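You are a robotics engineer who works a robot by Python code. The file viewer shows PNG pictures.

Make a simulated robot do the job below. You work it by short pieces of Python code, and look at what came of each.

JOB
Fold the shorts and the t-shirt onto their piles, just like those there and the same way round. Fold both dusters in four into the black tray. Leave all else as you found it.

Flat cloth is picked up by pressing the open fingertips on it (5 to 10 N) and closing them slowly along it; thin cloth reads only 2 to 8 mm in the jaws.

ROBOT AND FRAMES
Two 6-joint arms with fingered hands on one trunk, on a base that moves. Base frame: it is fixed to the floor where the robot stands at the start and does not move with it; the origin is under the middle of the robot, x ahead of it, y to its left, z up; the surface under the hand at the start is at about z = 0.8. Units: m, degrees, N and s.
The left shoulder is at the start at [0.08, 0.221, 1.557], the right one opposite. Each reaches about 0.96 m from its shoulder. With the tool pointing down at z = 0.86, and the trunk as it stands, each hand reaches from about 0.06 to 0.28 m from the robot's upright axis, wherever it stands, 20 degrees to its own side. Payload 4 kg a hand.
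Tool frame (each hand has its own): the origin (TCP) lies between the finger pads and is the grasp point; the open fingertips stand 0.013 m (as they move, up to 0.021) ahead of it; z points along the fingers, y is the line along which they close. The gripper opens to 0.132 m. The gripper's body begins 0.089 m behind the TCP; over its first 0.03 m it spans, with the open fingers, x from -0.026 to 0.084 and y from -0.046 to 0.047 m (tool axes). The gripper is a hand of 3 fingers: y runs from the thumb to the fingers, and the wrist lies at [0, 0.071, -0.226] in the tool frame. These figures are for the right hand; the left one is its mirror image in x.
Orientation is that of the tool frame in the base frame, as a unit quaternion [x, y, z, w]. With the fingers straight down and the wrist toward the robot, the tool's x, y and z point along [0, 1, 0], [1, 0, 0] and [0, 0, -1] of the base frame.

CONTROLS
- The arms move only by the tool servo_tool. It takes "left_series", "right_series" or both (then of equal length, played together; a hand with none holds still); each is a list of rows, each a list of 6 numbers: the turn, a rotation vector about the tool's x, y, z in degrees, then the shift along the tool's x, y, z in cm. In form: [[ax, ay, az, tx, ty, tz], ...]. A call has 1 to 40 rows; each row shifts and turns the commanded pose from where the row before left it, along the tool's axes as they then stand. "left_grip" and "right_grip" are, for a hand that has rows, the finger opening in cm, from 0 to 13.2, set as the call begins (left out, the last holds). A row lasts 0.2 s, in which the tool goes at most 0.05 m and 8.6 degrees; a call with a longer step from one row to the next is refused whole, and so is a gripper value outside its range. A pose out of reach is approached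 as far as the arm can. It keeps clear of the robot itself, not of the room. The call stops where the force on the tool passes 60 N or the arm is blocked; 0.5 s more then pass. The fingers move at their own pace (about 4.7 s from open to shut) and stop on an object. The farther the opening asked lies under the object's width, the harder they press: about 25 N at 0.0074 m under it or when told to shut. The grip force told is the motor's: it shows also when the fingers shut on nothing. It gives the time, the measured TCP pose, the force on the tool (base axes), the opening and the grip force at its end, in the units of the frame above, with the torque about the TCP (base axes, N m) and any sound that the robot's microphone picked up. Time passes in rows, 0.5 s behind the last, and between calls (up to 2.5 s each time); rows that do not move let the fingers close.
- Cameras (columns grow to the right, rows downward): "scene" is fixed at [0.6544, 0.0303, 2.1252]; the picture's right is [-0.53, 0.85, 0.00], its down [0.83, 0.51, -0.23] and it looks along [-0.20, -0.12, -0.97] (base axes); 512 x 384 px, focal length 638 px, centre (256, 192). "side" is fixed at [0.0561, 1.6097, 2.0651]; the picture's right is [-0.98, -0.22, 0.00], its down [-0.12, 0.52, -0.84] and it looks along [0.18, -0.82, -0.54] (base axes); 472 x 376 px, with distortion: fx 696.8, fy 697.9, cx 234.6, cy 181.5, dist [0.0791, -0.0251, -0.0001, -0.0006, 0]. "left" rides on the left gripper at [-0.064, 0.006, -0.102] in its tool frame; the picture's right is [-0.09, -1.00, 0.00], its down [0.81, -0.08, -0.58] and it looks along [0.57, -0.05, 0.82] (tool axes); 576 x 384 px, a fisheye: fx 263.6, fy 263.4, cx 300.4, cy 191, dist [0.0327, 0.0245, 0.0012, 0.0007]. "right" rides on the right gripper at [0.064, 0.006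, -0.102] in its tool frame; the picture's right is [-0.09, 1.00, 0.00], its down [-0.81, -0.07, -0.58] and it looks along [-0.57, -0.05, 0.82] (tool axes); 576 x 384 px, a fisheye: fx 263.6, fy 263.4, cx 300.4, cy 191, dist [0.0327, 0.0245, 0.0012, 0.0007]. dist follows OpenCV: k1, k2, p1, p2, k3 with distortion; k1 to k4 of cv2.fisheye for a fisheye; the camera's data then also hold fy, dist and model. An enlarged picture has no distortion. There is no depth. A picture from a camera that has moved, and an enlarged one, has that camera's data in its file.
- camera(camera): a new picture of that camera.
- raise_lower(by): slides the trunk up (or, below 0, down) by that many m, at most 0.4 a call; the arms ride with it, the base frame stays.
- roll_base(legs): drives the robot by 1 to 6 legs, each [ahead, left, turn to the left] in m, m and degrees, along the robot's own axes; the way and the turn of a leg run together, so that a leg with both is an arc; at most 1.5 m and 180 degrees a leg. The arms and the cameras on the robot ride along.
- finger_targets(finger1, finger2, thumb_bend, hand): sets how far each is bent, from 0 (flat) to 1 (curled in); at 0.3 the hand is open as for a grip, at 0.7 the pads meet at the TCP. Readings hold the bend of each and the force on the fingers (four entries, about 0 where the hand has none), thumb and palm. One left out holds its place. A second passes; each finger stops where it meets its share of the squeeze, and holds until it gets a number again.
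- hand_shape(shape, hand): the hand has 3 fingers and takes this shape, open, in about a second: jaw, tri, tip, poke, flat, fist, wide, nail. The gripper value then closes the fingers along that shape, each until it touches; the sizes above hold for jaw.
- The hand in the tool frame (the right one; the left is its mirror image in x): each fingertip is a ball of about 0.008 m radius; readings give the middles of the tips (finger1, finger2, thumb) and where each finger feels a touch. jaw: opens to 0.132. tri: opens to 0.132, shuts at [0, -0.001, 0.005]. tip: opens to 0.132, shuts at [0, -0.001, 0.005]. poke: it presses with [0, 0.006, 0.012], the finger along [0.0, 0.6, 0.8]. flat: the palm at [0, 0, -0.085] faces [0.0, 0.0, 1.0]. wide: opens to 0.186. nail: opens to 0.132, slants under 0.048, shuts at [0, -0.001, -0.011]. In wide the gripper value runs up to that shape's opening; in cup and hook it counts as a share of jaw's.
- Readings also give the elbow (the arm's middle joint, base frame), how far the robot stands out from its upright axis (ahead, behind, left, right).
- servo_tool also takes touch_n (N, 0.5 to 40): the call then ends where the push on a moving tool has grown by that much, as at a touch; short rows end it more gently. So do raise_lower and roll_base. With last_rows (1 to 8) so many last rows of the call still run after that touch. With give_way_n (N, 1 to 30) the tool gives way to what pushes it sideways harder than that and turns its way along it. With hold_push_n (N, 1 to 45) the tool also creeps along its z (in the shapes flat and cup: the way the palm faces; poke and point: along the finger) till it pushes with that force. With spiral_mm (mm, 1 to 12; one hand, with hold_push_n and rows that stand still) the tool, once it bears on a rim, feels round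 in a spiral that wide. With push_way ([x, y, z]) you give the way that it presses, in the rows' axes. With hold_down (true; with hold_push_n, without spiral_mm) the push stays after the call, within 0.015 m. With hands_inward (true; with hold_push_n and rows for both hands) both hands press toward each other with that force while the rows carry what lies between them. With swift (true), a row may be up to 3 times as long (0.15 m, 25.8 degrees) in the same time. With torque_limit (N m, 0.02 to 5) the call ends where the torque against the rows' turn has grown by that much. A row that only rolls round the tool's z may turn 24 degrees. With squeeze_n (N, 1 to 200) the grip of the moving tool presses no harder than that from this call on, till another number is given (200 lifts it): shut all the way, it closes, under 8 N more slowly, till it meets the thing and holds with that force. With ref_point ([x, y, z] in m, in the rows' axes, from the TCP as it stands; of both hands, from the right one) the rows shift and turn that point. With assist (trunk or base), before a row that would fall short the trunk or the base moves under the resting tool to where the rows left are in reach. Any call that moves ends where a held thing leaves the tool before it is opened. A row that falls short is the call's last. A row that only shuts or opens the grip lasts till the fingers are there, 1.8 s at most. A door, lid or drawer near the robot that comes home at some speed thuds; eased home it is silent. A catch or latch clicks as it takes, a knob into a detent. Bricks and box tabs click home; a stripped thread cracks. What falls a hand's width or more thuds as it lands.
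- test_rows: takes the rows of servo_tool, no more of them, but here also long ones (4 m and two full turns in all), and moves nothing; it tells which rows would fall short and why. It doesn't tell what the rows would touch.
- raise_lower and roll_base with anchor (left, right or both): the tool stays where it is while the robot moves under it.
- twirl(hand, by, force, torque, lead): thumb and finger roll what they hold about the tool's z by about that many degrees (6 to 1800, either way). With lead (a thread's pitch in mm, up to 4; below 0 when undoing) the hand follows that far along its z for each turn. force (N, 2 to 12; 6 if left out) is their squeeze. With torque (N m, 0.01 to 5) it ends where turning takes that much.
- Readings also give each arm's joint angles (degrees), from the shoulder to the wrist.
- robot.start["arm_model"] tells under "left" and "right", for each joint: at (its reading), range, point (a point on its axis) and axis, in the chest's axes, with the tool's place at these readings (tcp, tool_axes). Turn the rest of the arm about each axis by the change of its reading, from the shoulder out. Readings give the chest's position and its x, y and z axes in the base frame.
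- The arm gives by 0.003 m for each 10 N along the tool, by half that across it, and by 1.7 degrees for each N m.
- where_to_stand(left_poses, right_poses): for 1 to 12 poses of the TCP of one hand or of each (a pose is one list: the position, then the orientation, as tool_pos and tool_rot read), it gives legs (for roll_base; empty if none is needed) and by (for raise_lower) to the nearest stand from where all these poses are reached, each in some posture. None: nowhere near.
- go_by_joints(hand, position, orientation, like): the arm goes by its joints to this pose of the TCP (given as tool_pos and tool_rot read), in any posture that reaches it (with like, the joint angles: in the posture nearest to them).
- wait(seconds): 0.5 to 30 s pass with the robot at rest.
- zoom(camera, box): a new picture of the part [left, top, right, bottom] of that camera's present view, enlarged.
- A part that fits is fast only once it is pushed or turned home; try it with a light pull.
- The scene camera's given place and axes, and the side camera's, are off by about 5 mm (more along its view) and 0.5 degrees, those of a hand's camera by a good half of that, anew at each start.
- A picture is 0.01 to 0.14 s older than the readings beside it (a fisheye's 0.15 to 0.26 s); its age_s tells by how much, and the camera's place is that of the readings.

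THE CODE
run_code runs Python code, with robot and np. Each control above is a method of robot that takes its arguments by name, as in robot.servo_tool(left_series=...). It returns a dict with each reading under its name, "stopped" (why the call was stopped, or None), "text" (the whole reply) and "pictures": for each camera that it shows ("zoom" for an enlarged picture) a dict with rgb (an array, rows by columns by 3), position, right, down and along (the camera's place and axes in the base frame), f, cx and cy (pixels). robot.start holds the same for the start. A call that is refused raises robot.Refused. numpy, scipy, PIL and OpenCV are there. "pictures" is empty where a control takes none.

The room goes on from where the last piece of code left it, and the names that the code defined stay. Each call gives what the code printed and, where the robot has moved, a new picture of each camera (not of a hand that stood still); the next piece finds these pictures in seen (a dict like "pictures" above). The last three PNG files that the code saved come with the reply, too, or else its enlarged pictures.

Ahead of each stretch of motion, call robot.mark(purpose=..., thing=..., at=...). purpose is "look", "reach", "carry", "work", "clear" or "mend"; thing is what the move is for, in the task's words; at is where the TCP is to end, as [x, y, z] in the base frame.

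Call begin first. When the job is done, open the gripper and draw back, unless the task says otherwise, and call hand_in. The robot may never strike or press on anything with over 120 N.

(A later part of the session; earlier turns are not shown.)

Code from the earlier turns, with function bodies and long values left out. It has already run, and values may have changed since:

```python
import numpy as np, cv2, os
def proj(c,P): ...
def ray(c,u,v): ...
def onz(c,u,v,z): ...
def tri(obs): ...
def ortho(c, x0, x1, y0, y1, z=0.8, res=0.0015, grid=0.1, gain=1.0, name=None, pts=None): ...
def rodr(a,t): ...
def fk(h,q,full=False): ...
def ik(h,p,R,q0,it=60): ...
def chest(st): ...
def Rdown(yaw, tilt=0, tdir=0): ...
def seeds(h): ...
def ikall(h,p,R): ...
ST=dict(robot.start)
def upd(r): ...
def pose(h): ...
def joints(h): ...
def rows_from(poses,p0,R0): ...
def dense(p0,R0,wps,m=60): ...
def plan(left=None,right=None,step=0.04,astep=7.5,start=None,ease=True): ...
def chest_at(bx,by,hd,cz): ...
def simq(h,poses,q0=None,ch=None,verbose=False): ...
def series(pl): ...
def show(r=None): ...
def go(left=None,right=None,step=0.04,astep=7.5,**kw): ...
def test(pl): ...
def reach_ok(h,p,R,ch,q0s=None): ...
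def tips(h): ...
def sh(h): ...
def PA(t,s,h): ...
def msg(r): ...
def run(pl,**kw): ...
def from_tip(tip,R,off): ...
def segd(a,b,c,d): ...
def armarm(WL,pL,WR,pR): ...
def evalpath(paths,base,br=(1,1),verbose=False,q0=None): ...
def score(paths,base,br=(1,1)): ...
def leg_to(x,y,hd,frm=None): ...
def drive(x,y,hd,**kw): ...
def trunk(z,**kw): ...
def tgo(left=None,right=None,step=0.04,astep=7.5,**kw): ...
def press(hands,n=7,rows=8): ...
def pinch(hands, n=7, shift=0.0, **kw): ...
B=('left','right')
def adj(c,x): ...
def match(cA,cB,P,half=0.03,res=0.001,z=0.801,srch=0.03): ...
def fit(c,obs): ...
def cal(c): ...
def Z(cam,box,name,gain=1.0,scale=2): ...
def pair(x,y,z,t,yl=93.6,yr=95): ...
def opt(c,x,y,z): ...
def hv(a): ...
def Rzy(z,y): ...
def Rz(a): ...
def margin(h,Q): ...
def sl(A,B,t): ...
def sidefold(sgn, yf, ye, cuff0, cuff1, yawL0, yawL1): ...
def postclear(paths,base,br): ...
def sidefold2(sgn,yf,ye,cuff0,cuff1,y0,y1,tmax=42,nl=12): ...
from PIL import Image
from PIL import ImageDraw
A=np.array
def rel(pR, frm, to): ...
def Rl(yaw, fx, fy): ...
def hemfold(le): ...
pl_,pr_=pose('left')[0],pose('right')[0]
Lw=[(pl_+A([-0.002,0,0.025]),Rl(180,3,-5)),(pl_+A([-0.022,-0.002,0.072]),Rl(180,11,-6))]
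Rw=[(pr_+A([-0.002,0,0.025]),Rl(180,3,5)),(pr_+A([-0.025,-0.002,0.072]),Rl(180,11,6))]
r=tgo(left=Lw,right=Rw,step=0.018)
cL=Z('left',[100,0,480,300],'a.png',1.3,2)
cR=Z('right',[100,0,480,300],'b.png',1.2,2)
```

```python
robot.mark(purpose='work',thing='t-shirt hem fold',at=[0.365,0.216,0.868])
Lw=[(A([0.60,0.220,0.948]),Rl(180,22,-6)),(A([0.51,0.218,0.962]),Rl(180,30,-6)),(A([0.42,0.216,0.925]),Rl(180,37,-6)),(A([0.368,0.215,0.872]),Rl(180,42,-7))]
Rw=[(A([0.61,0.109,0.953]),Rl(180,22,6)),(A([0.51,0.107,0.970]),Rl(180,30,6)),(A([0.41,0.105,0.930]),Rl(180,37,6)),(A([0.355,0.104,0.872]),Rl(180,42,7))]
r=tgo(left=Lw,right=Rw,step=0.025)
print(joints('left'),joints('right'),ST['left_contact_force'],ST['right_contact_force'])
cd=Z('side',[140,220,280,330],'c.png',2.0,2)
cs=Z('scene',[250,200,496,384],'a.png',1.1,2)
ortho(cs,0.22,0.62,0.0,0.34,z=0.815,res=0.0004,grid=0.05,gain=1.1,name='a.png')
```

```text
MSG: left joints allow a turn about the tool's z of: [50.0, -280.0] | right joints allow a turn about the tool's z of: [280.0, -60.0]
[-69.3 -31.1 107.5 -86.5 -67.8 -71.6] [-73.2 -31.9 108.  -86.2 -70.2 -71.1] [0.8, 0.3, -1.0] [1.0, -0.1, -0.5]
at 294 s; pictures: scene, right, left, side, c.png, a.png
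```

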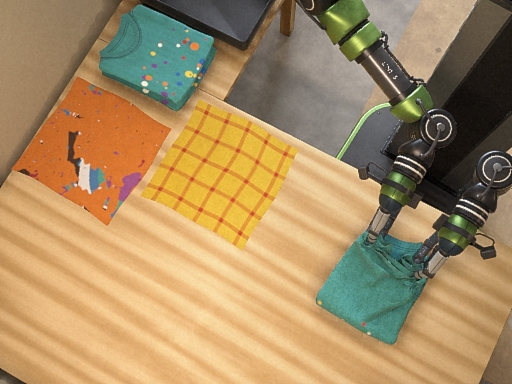

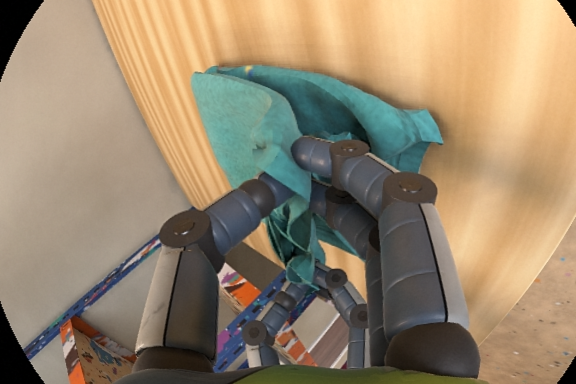

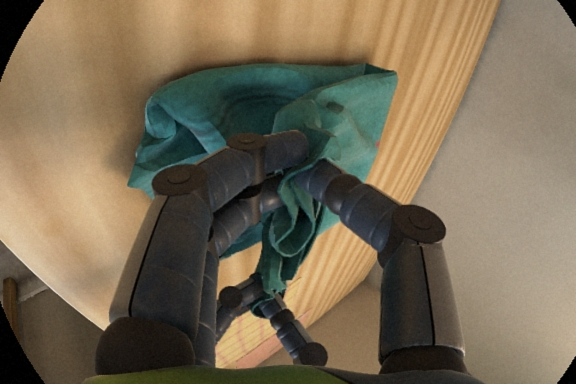

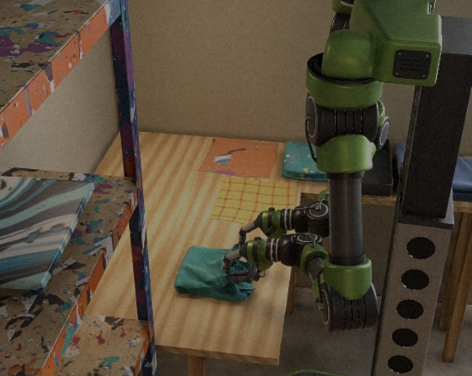

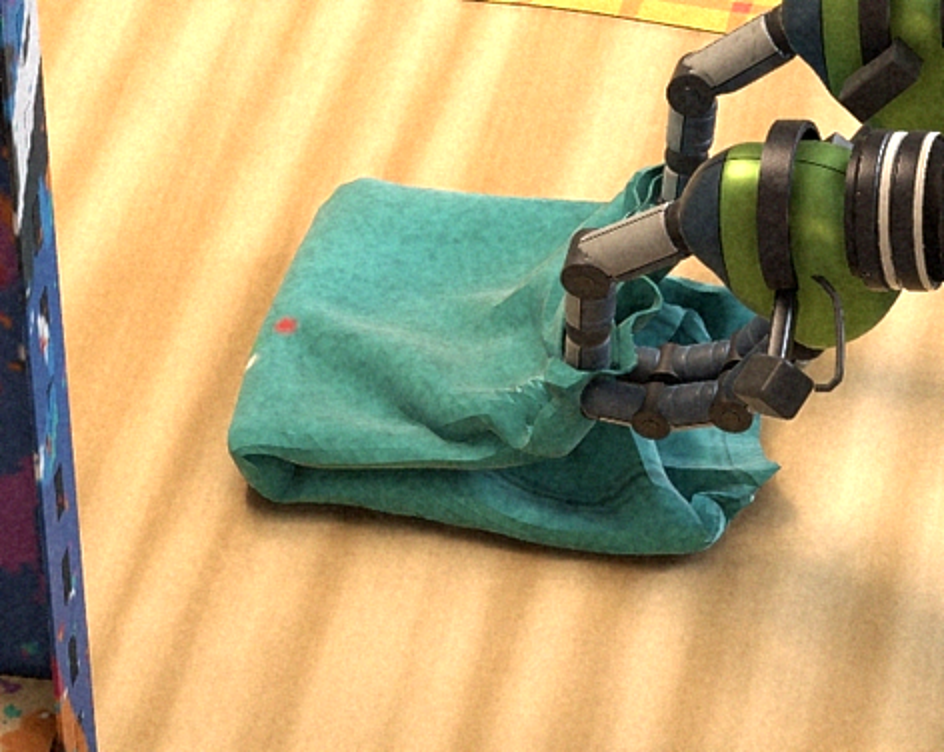

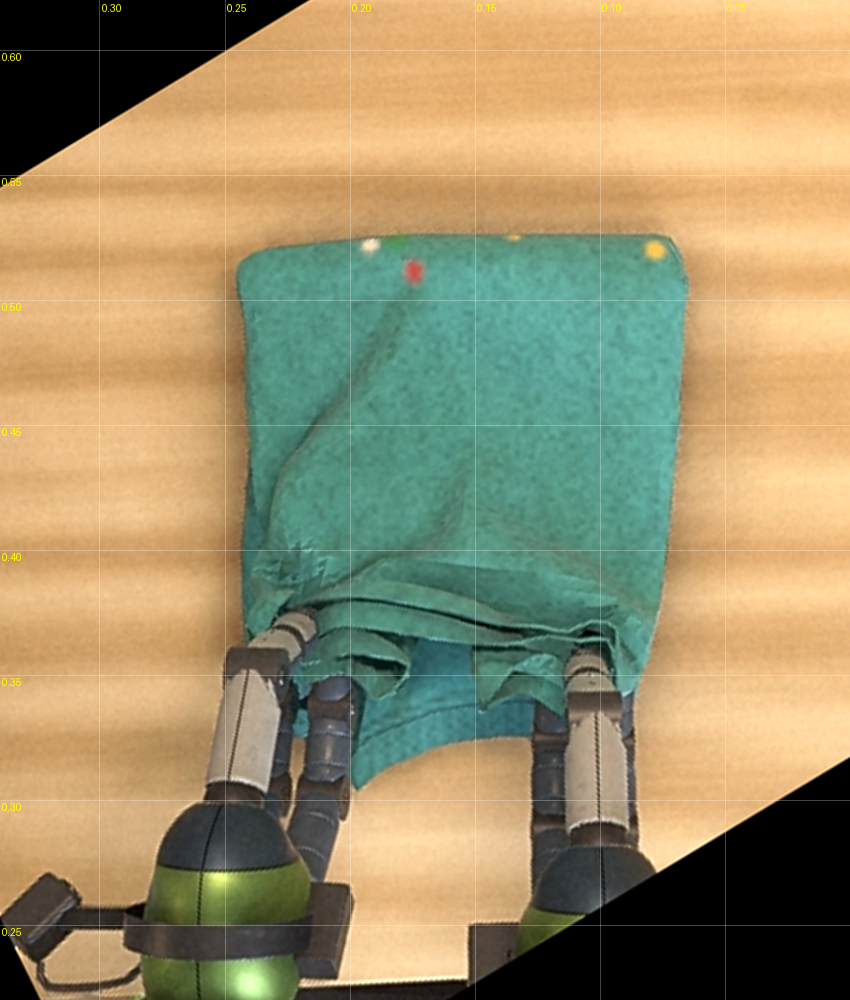

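```python
Lw=[(A([0.345,0.216,0.848]),Rl(180,46,-7))]
Rw=[(A([0.331,0.104,0.848]),Rl(180,46,7))]
L2=[(A([0.318,0.217,0.866]),Rl(180,40,-7)),(A([0.312,0.219,0.905]),Rl(180,28,-7))]
R2=[(A([0.306,0.103,0.866]),Rl(180,40,7)),(A([0.302,0.101,0.905]),Rl(180,28,7))]
simq('left',Lw+L2,verbose=True); simq('right',Rw+R2,verbose=True)
test(plan(left=Lw+L2,right=Rw+R2,step=0.015))
```

```text
[0.345 0.216 0.848] [-80 -28 100 -89 -79 -65] 0.0001 elb [0.08 0.54 1.1 ] wr [0.13 0.23 0.95]
[0.318 0.217 0.866] [-85 -31 108 -81 -82 -72] 0.0 elb [0.09 0.56 1.1 ] wr [0.12 0.23 0.99]
[0.312 0.219 0.905] [-76 -34 123 -67 -74 -88] 0.0 elb [0.06 0.57 1.11] wr [0.14 0.24 1.07]
[0.331 0.104 0.848] [-83 -32 101 -89 -81 -62] 0.0 elb [ 0.08 -0.21  1.11] wr [0.12 0.09 0.95]
[0.306 0.103 0.866] [-88 -35 110 -81 -84 -68] 0.0 elb [ 0.09 -0.23  1.12] wr [0.11 0.09 0.99]
[0.302 0.101 0.905] [-76 -39 125 -68 -72 -84] 0.0 elb [ 0.05 -0.25  1.14] wr [0.13 0.08 1.07]
every row is in reach
left fingertips at the last pose, as now bent (base frame): [[0.31, 0.23, 0.899], [0.309, 0.206, 0.9], [0.32, 0.219, 0.906]]
right fingertips at the last pose, as now bent (base frame): [[0.298, 0.09, 0.896], [0.3, 0.114, 0.898], [0.307, 0.101, 0.904]]
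at 294 s; pictures: scene, side
```

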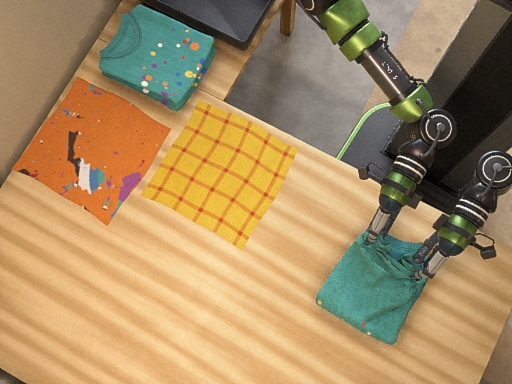

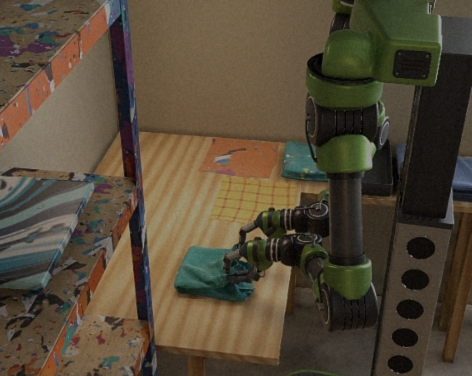

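```python
robot.mark(purpose='work',thing='t-shirt hem fold',at=[0.345,0.216,0.848])
r=tgo(left=Lw,right=Rw,step=0.012)
print(ST['left_contact_force'],ST['right_contact_force'])
robot.mark(purpose='clear',thing='t-shirt',at=[0.30,0.218,0.895])
r=robot.servo_tool(left_series=[[0]*6]*5,right_series=[[0]*6]*5,left_grip=2.6,right_grip=2.6); upd(r); msg(r)
L2=[(A([0.325,0.217,0.848]),Rl(180,38,-7)),(A([0.296,0.217,0.848]),Rl(180,28,-7)),(A([0.30,0.219,0.895]),Rl(180,20,-7))]
R2=[(A([0.313,0.103,0.848]),Rl(180,38,7)),(A([0.286,0.103,0.848]),Rl(180,28,7)),(A([0.295,0.101,0.895]),Rl(180,20,7))]
r=tgo(left=L2,right=R2,step=0.015)
cd=Z('side',[140,220,280,330],'c.png',2.0,2)
cs=Z('scene',[250,200,496,384],'a.png',1.1,2)
ortho(cs,0.22,0.62,0.0,0.34,z=0.815,res=0.0004,grid=0.05,gain=1.1,name='a.png')
```

```text
MSG: left joints allow a turn about the tool's z of: [70.0, -270.0] | right joints allow a turn about the tool's z of: [270.0, -70.0]
[1.7, 0.1, -1.1] [0.9, 0.1, -0.2]
MSG: left joints allow a turn about the tool's z of: [70.0, -270.0] | right joints allow a turn about the tool's z of: [270.0, -70.0]
MSG: left joints allow a turn about the tool's z of: [40.0, -70.0] | right joints allow a turn about the tool's z of: [70.0, -40.0]
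at 299 s; pictures: scene, right, left, side, c.png, a.png
```

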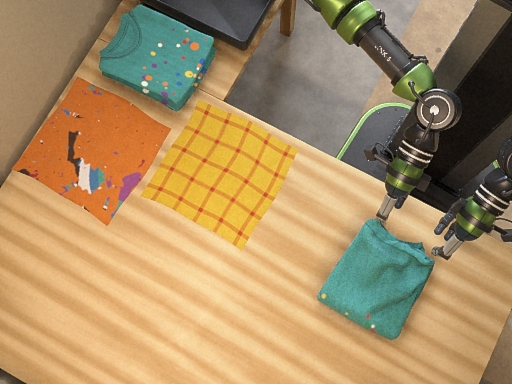

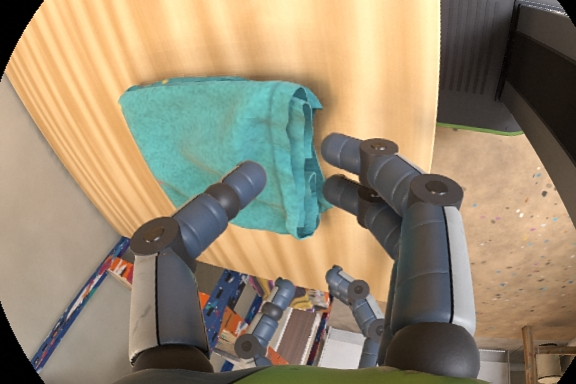

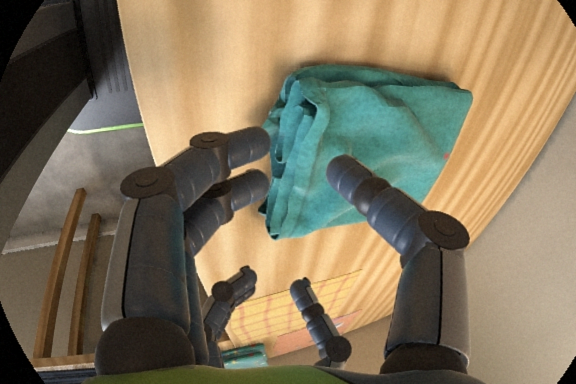

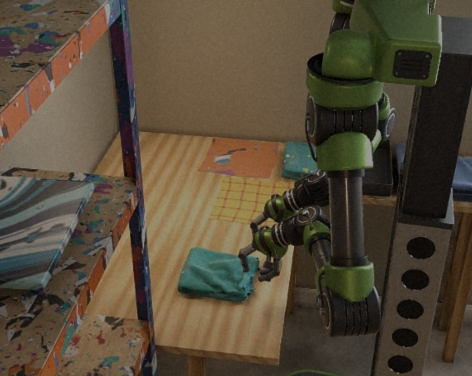

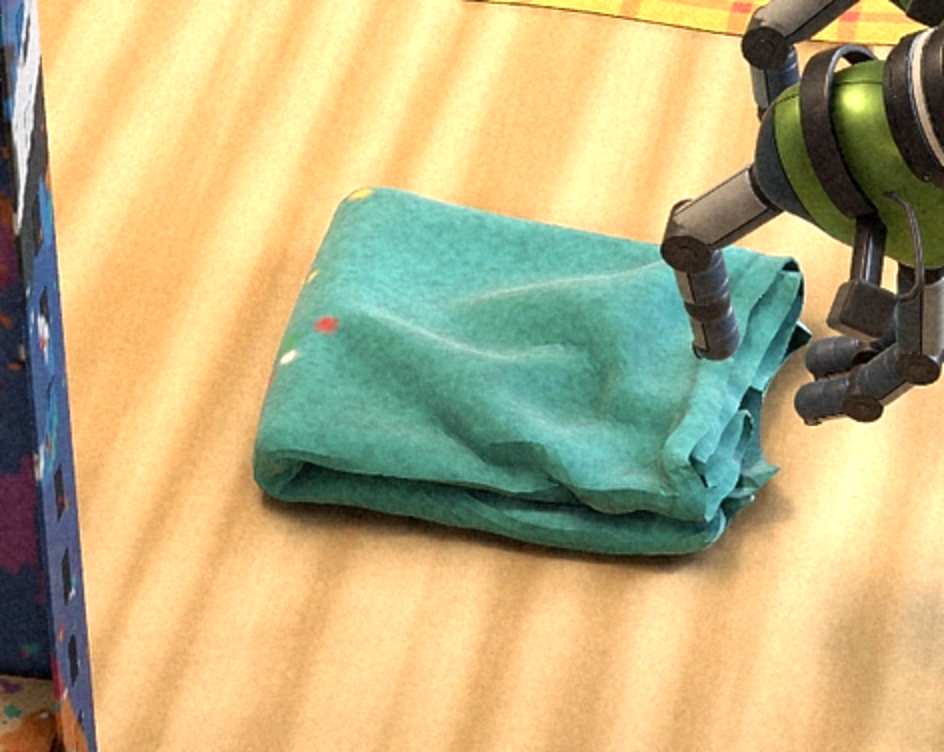

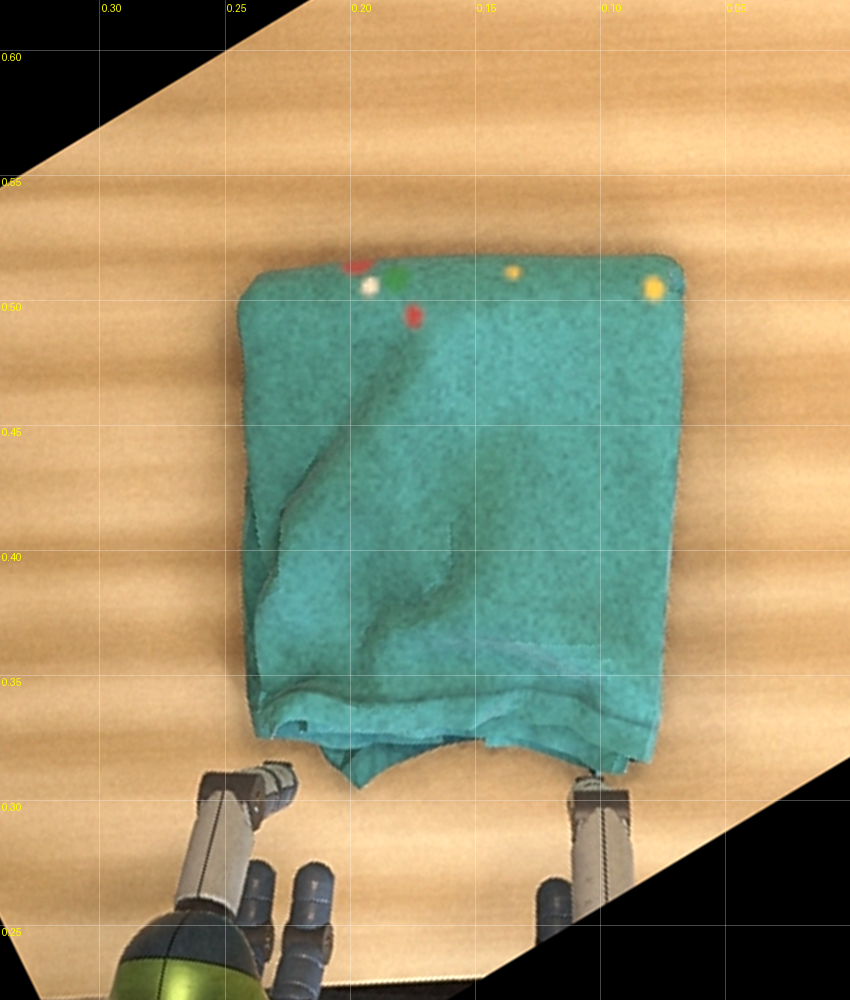

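```python
bx,by,bh=ST['robot x, y, heading']
def b2w(x,y,z,base=None):
    b=base or tuple(ST['robot x, y, heading']); return Rz(b[2])@A([x,y,z])+A([b[0],b[1],0])
cs=Z('scene',[300,20,512,260],'a.png',1.8,2)
cd=Z('side',[300,150,472,376],'b.png',2.5,2)
for c,n in ((cs,'a.png'),(cd,'b.png')):
    im=Image.open(n).convert('RGB'); d=ImageDraw.Draw(im)
    for (x,y,col) in [(-0.10,0.125,'red'),(-0.10,-0.125,'red'),(-0.27,0.125,'yellow'),(-0.27,-0.125,'yellow')]:
        pts=[tuple(2*A(proj(c,b2w(x,y,z)))) for z in np.linspace(0.25,1.1,18)]
        d.line(pts,fill=col,width=1)
        u,v=2*A(proj(c,b2w(x,y,0.8))); d.ellipse([u-4,v-4,u+4,v+4],outline=col)
    im.save(n)
```

```text
at 299 s; pictures: a.png, b.png
```

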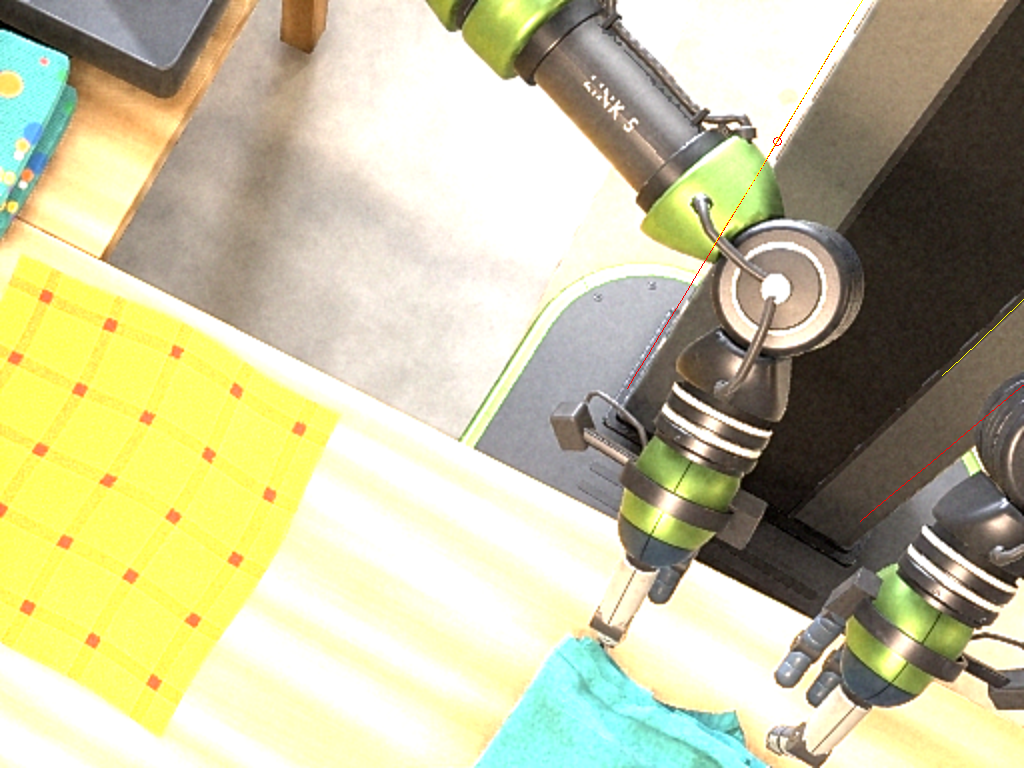

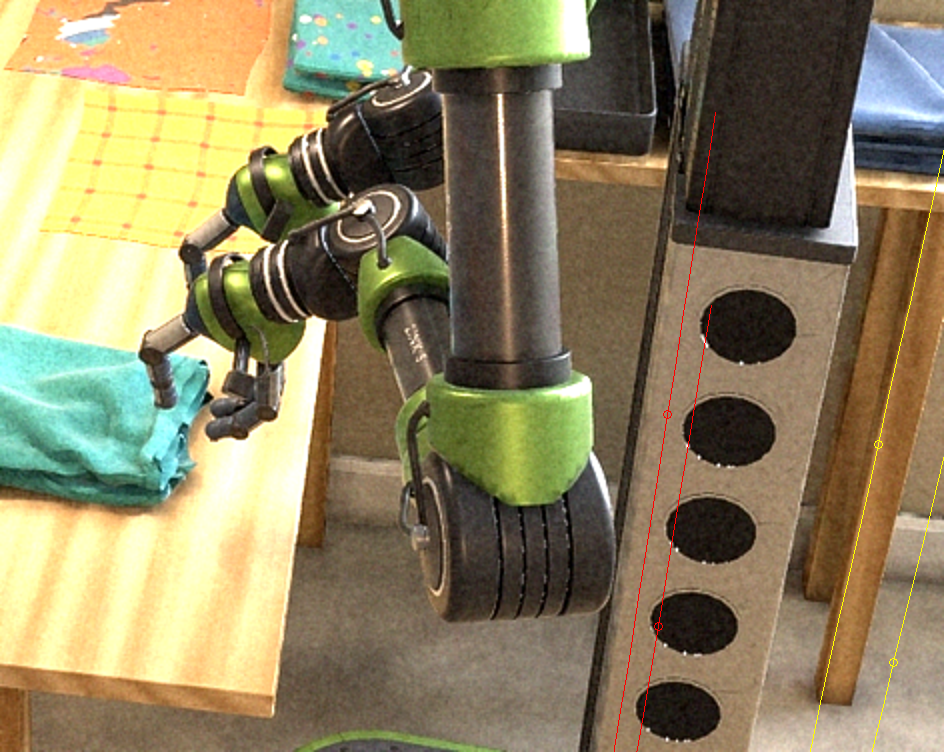

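```python
def Rh(head,yaw,fx,fy):
    # like Rl, in a frame turned by head
    return Rz(head)@Rl(yaw,fx,fy)
PH=-85.0; PF=A([0.231,-0.395,0])
def pilepose(s,z,lean,side,toe=8,half=0.054,spread=5):
    sg=1 if side=='left' else -1
    return (PF+hv(PH)*s+hv(PH+90)*sg*half+A([0,0,z]),Rh(PH,180+sg*toe,lean,-sg*spread))
dr=[(0.175,1.08,22),(0.18,1.03,25),(0.14,0.99,30),(0.10,0.955,35),(0.06,0.915,41),(0.02,0.868,47),(-0.03,0.872,35),(-0.04,0.92,25)]
P={h:[pilepose(*d,h) for d in dr] for h in B}
import io,contextlib
for base in [(0.07,0.0,-72,1.5),(0.07,0.05,-72,1.5),(0.07,-0.05,-72,1.5),(0.06,0.0,-85,1.5),(0.09,0.0,-60,1.5),(0.07,0.0,-72,1.58)]:
    for br in [(-1,1),(1,1)]:
        o=evalpath(P,base,br,False)
        print(base,br,{h:(round(float(v[0]),4),round(float(v[1]),1),v[2],round(float(v[3]),1)) for h,v in o[0].items()},round(float(o[1]),3))
o=evalpath(P,(0.07,0.0,-72,1.5),(-1,1),True)
```

```text
(0.07, 0.0, -72, 1.5) (-1, 1) {'left': (0.0, 0.5, 2, 18.6), 'right': (0.0001, 14.1, 2, 59.8)} 0.098
(0.07, 0.0, -72, 1.5) (1, 1) {'left': (0.6399, 0.0, 6, 30.0), 'right': (0.0001, 14.1, 2, 59.8)} 0.049
(0.07, 0.05, -72, 1.5) (-1, 1) {'left': (0.0001, 8.0, 2, 17.5), 'right': (0.0001, 16.4, 2, 54.9)} 0.098
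(0.07, 0.05, -72, 1.5) (1, 1) {'left': (0.6371, 0.0, 6, 29.1), 'right': (0.0001, 16.4, 2, 54.9)} 0.049
(0.07, -0.05, -72, 1.5) (-1, 1) {'left': (0.0001, -7.1, 2, 20.6), 'right': (0.0002, 13.2, 2, 65.6)} 0.098
(0.07, -0.05, -72, 1.5) (1, 1) {'left': (0.6464, -2.6, 2, 31.0), 'right': (0.0002, 13.2, 2, 65.6)} 0.047
(0.06, 0.0, -85, 1.5) (-1, 1) {'left': (0.0, -8.0, 2, 15.6), 'right': (0.0002, 21.5, 2, 57.7)} 0.098
(0.06, 0.0, -85, 1.5) (1, 1) {'left': (0.6498, -5.2, 2, 26.7), 'right': (0.0002, 21.5, 2, 57.7)} 0.047
(0.09, 0.0, -60, 1.5) (-1, 1) {'left': (0.0001, 8.3, 2, 20.6), 'right': (0.0002, 5.1, 2, 58.8)} 0.098
(0.09, 0.0, -60, 1.5) (1, 1) {'left': (0.6373, 0.0, 6, 31.6), 'right': (0.0002, 5.1, 2, 58.8)} 0.049
(0.07, 0.0, -72, 1.58) (-1, 1) {'left': (0.0001, 3.8, 2, 15.5), 'right': (0.0001, 16.7, 2, 53.5)} 0.098
(0.07, 0.0, -72, 1.58) (1, 1) {'left': (0.8244, 0.0, 6, 26.7), 'right': (0.0001, 16.7, 2, 53.5)} 0.022
left
[[ -20.      8.    111.    -11.    -58.   -160.      0.      0.3    -0.1     1.13    0.29   -0.42    1.26]
 [ -20.      5.    105.    -13.    -46.   -156.      0.      0.3    -0.08    1.13    0.29   -0.41    1.21]
 [ -21.     -5.    106.    -21.    -34.   -147.      0.      0.3    -0.01    1.12    0.28   -0.36    1.15]
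 [ -23.    -13.    105.    -39.    -24.   -128.      0.      0.31    0.04    1.12    0.28   -0.3     1.1 ]
 [ -26.    -19.    100.    -85.    -19.    -80.      0.      0.32    0.08    1.13    0.27   -0.25    1.04]
 [ -30.    -22.     90.   -124.    -30.    -37.      0.      0.33    0.1     1.14    0.26   -0.2     0.97]
 [ -31.    -29.    102.    -88.    -22.    -74.      0.      0.34    0.13    1.15    0.27   -0.17    1.02]
 [ -28.    -30.    116.    -37.    -29.   -128.      0.      0.33    0.14    1.15    0.27   -0.19    1.1 ]]
right
[[ -28.      7.    111.    -40.    -71.   -131.      0.     -0.05   -0.2     1.13    0.17   -0.43    1.26]
 [ -28.      4.    105.    -46.    -63.   -122.      0.     -0.07   -0.19    1.13    0.17   -0.42    1.21]
 [ -34.     -3.    104.    -58.    -60.   -107.      0.     -0.1    -0.16    1.12    0.17   -0.37    1.15]
 [ -41.     -8.    100.    -70.    -61.    -91.      0.     -0.13   -0.14    1.12    0.17   -0.31    1.1 ]
 [ -50.    -10.     93.    -82.    -68.    -74.      0.     -0.14   -0.13    1.12    0.17   -0.26    1.04]
 [ -59.     -9.     80.    -90.    -78.    -58.      0.     -0.14   -0.14    1.12    0.17   -0.21    0.97]
 [ -64.    -14.     92.    -76.    -79.    -70.      0.     -0.17   -0.14    1.13    0.16   -0.18    1.02]
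 [ -60.    -16.    107.    -63.    -78.    -87.      0.     -0.18   -0.13    1.13    0.16   -0.2     1.1 ]]
at 299 s; pictures: none, as the robot has not moved
```

```python
for base in [(0.07,0.06,-72,1.45),(0.08,0.06,-68,1.45),(0.08,0.08,-68,1.45)]:
    o=evalpath(P,base,(-1,1),False)
    print(base,{h:(round(float(v[0]),4),round(float(v[1]),1),v[2],round(float(v[3]),1)) for h,v in o[0].items()},round(float(o[1]),3))
robot.mark(purpose='reach',thing='t-shirt fold',at=[0.49,0.214,0.875])
Lw=[(A([0.40,0.217,0.905]),Rl(184,8,-6)),(A([0.488,0.214,0.878]),Rl(188,-3,-5))]
Rw=[(A([0.40,0.103,0.905]),Rl(176,8,6)),(A([0.492,0.106,0.878]),Rl(172,-3,5))]
r=tgo(left=Lw,right=Rw,left_grip=4.2,right_grip=4.2)
cL=Z('left',[100,0,480,300],'a.png',1.3,2)
cR=Z('right',[100,0,480,300],'b.png',1.2,2)
```

```text
(0.07, 0.06, -72, 1.45) {'left': (0.0002, 7.7, 2, 20.4), 'right': (0.0001, 16.8, 2, 57.2)} 0.098
(0.08, 0.06, -68, 1.45) {'left': (0.0002, 10.4, 2, 21.7), 'right': (0.0002, 13.1, 2, 56.8)} 0.098
(0.08, 0.08, -68, 1.45) {'left': (0.0002, 12.3, 6, 21.4), 'right': (0.0001, 14.3, 2, 54.7)} 0.098
MSG: left joints allow a turn about the tool's z of: [20.0, -40.0] | right joints allow a turn about the tool's z of: [50.0, -20.0]
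at 301 s; pictures: scene, right, left, side, a.png, b.png
```

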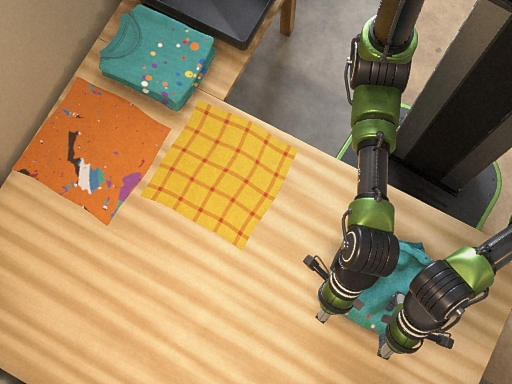

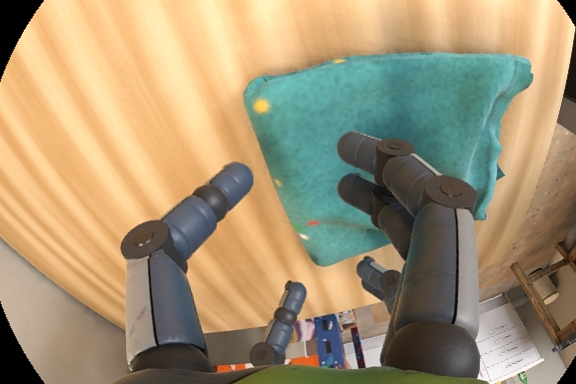

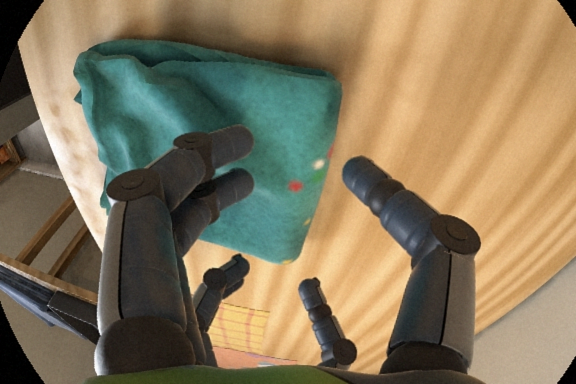

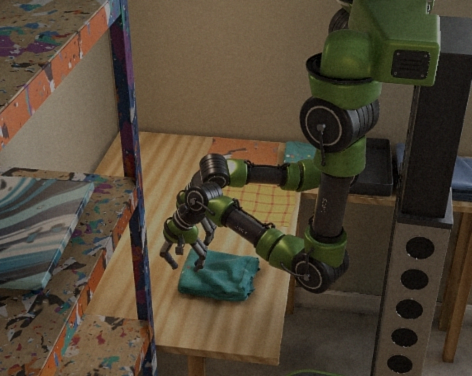

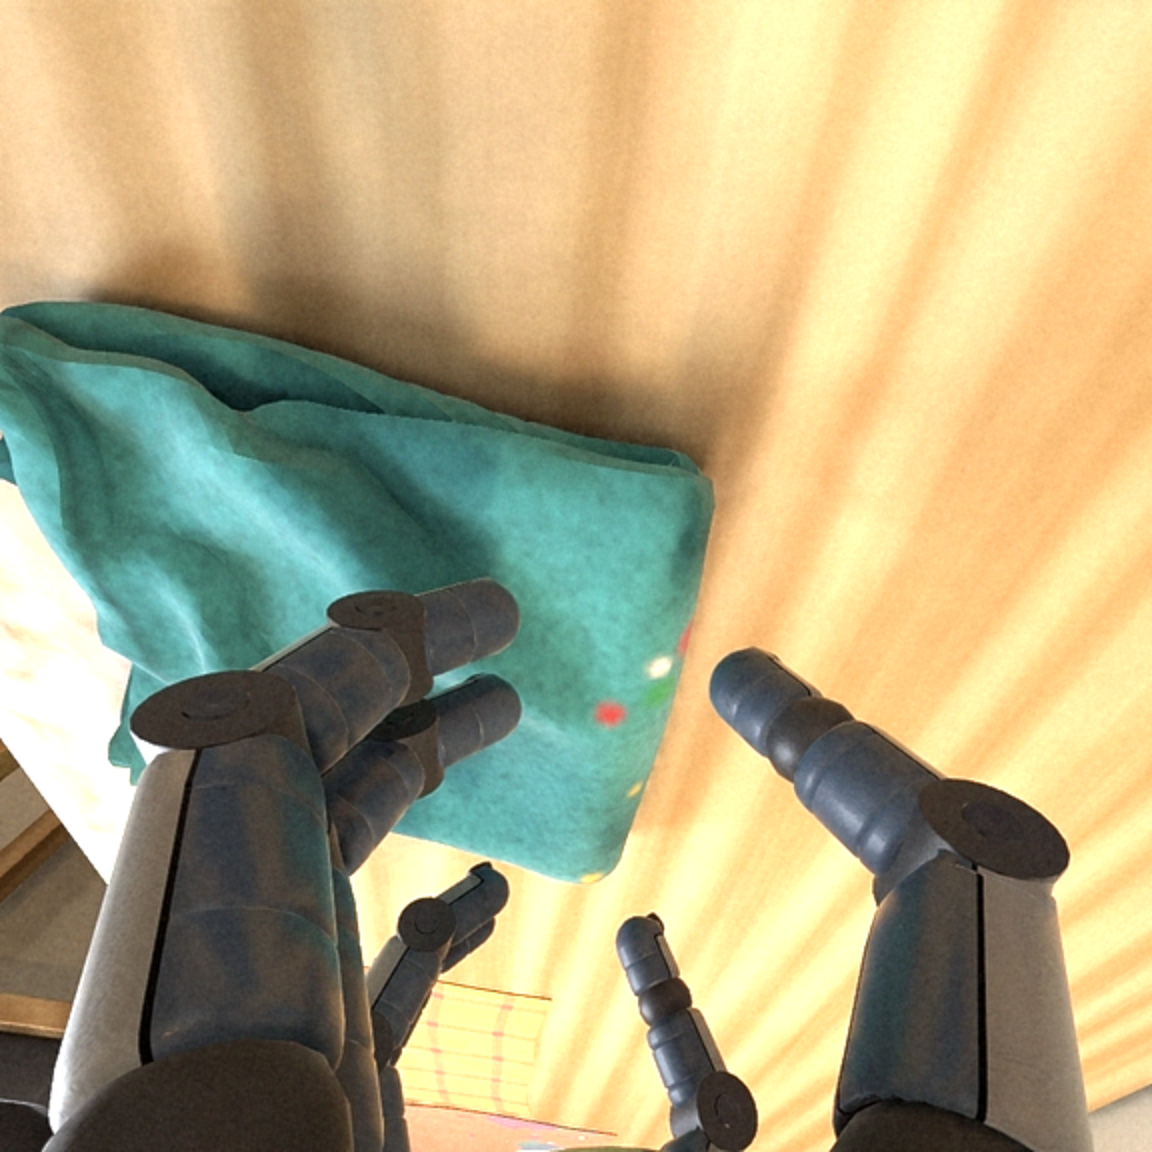

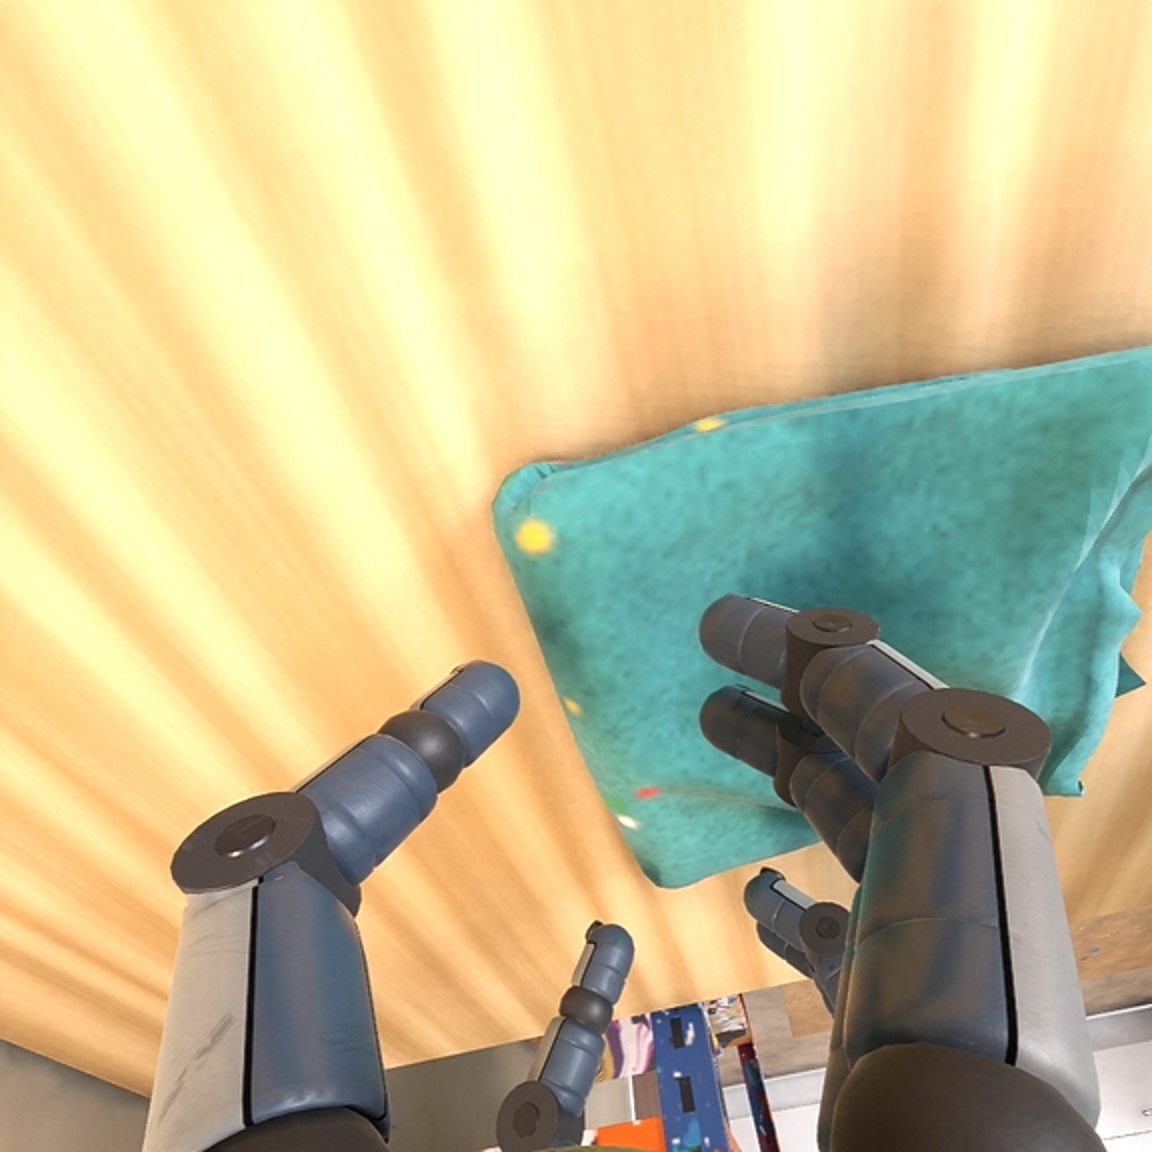

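```python
print('red',tri([(cL,610/2,714/2),(cR,648/2,792/2)]))
print('yellow',tri([(cL,592/2,878/2),(cR,534/2,537/2)]))
print('white',tri([(cL,659/2,665/2),(cR,627/2,822/2)]))
for uv in [(713,490),(700,600),(665,735),(620,860),(600,445),(500,430)]: print('L',onz(cL,uv[0]/2,uv[1]/2,0.816).round(3))
for uv in [(493,510),(530,625),(570,725),(650,875),(620,452)]: print('R',onz(cR,uv[0]/2,uv[1]/2,0.816).round(3))
```

```text
red (array([0.4927567 , 0.17668121, 0.8373985 ]), [0.002451669203694112, 0.0024516692036941163])
yellow (array([0.50409444, 0.08252325, 0.83181553]), [0.0021832257205776123, 0.002183225720577466])
white (array([0.50377322, 0.19515604, 0.83251802]), [0.0026619647699427634, 0.0026619647699427837])
L [0.503 0.243 0.816]
L [0.51  0.211 0.816]
L [0.514 0.156 0.816]
L [0.514 0.078 0.816]
L [0.471 0.247 0.816]
L [0.445 0.244 0.816]
R [0.517 0.078 0.816]
R [0.519 0.114 0.816]
R [0.518 0.157 0.816]
R [0.507 0.254 0.816]
R [0.48  0.072 0.816]
at 301 s; pictures: none, as the robot has not moved
```

```python
robot.mark(purpose='reach',thing='t-shirt fold',at=[0.49,0.214,0.819])
r=tgo(left=[(A([0.491,0.215,0.834]),Rl(188,-5,-4))],right=[(A([0.499,0.106,0.834]),Rl(172,-5,4))],step=0.015)
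r=press(B,9); print(pose('left')[0],pose('right')[0],ST['left_contact_force'],ST['right_contact_force'],ST['left_finger forces'],ST['right_finger forces'])
r=pinch(B,9,shift=1.0); print(pose('left')[0],pose('right')[0],ST['left_gripper_width'],ST['right_gripper_width'],ST['left_grasp_force'],ST['right_grasp_force'])
robot.mark(purpose='carry',thing='t-shirt',at=[0.47,0.214,0.90])
pl_,pr_=pose('left')[0],pose('right')[0]
Lw=[(pl_+A([-0.002,0,0.025]),Rl(188,-3,-4)),(pl_+A([-0.006,0.001,0.085]),Rl(188,3,-5))]
Rw=[(pr_+A([-0.002,0,0.025]),Rl(172,-3,4)),(pr_+A([-0.008,-0.001,0.085]),Rl(172,3,5))]
r=tgo(left=Lw,right=Rw,step=0.018)
cL=Z('left',[100,0,480,300],'a.png',1.3,2)
cR=Z('right',[100,0,480,300],'b.png',1.2,2)
cd=Z('side',[140,200,280,310],'c.png',2.0,2)
```

```text
MSG: left joints allow a turn about the tool's z of: [20.0, -30.0] | right joints allow a turn about the tool's z of: [40.0, -20.0]
[0.4905 0.2135 0.819 ] [0.4982 0.108  0.8182] [-0.1, 1.9, 7.5] [1.1, -0.7, 8.9] [0.1, 0.0, 0.0, 0.0, 0.1, 0.1] [0.1, 0.0, 0.0, 0.0, 0.1, 0.0]
[0.4704 0.2103 0.8211] [0.4779 0.1114 0.82  ] 0.0031 0.0062 24.4 24.8
MSG: left joints allow a turn about the tool's z of: [20.0, -40.0] | right joints allow a turn about the tool's z of: [40.0, -20.0]
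at 312 s; pictures: scene, right, left, side, a.png, b.png, c.png
```

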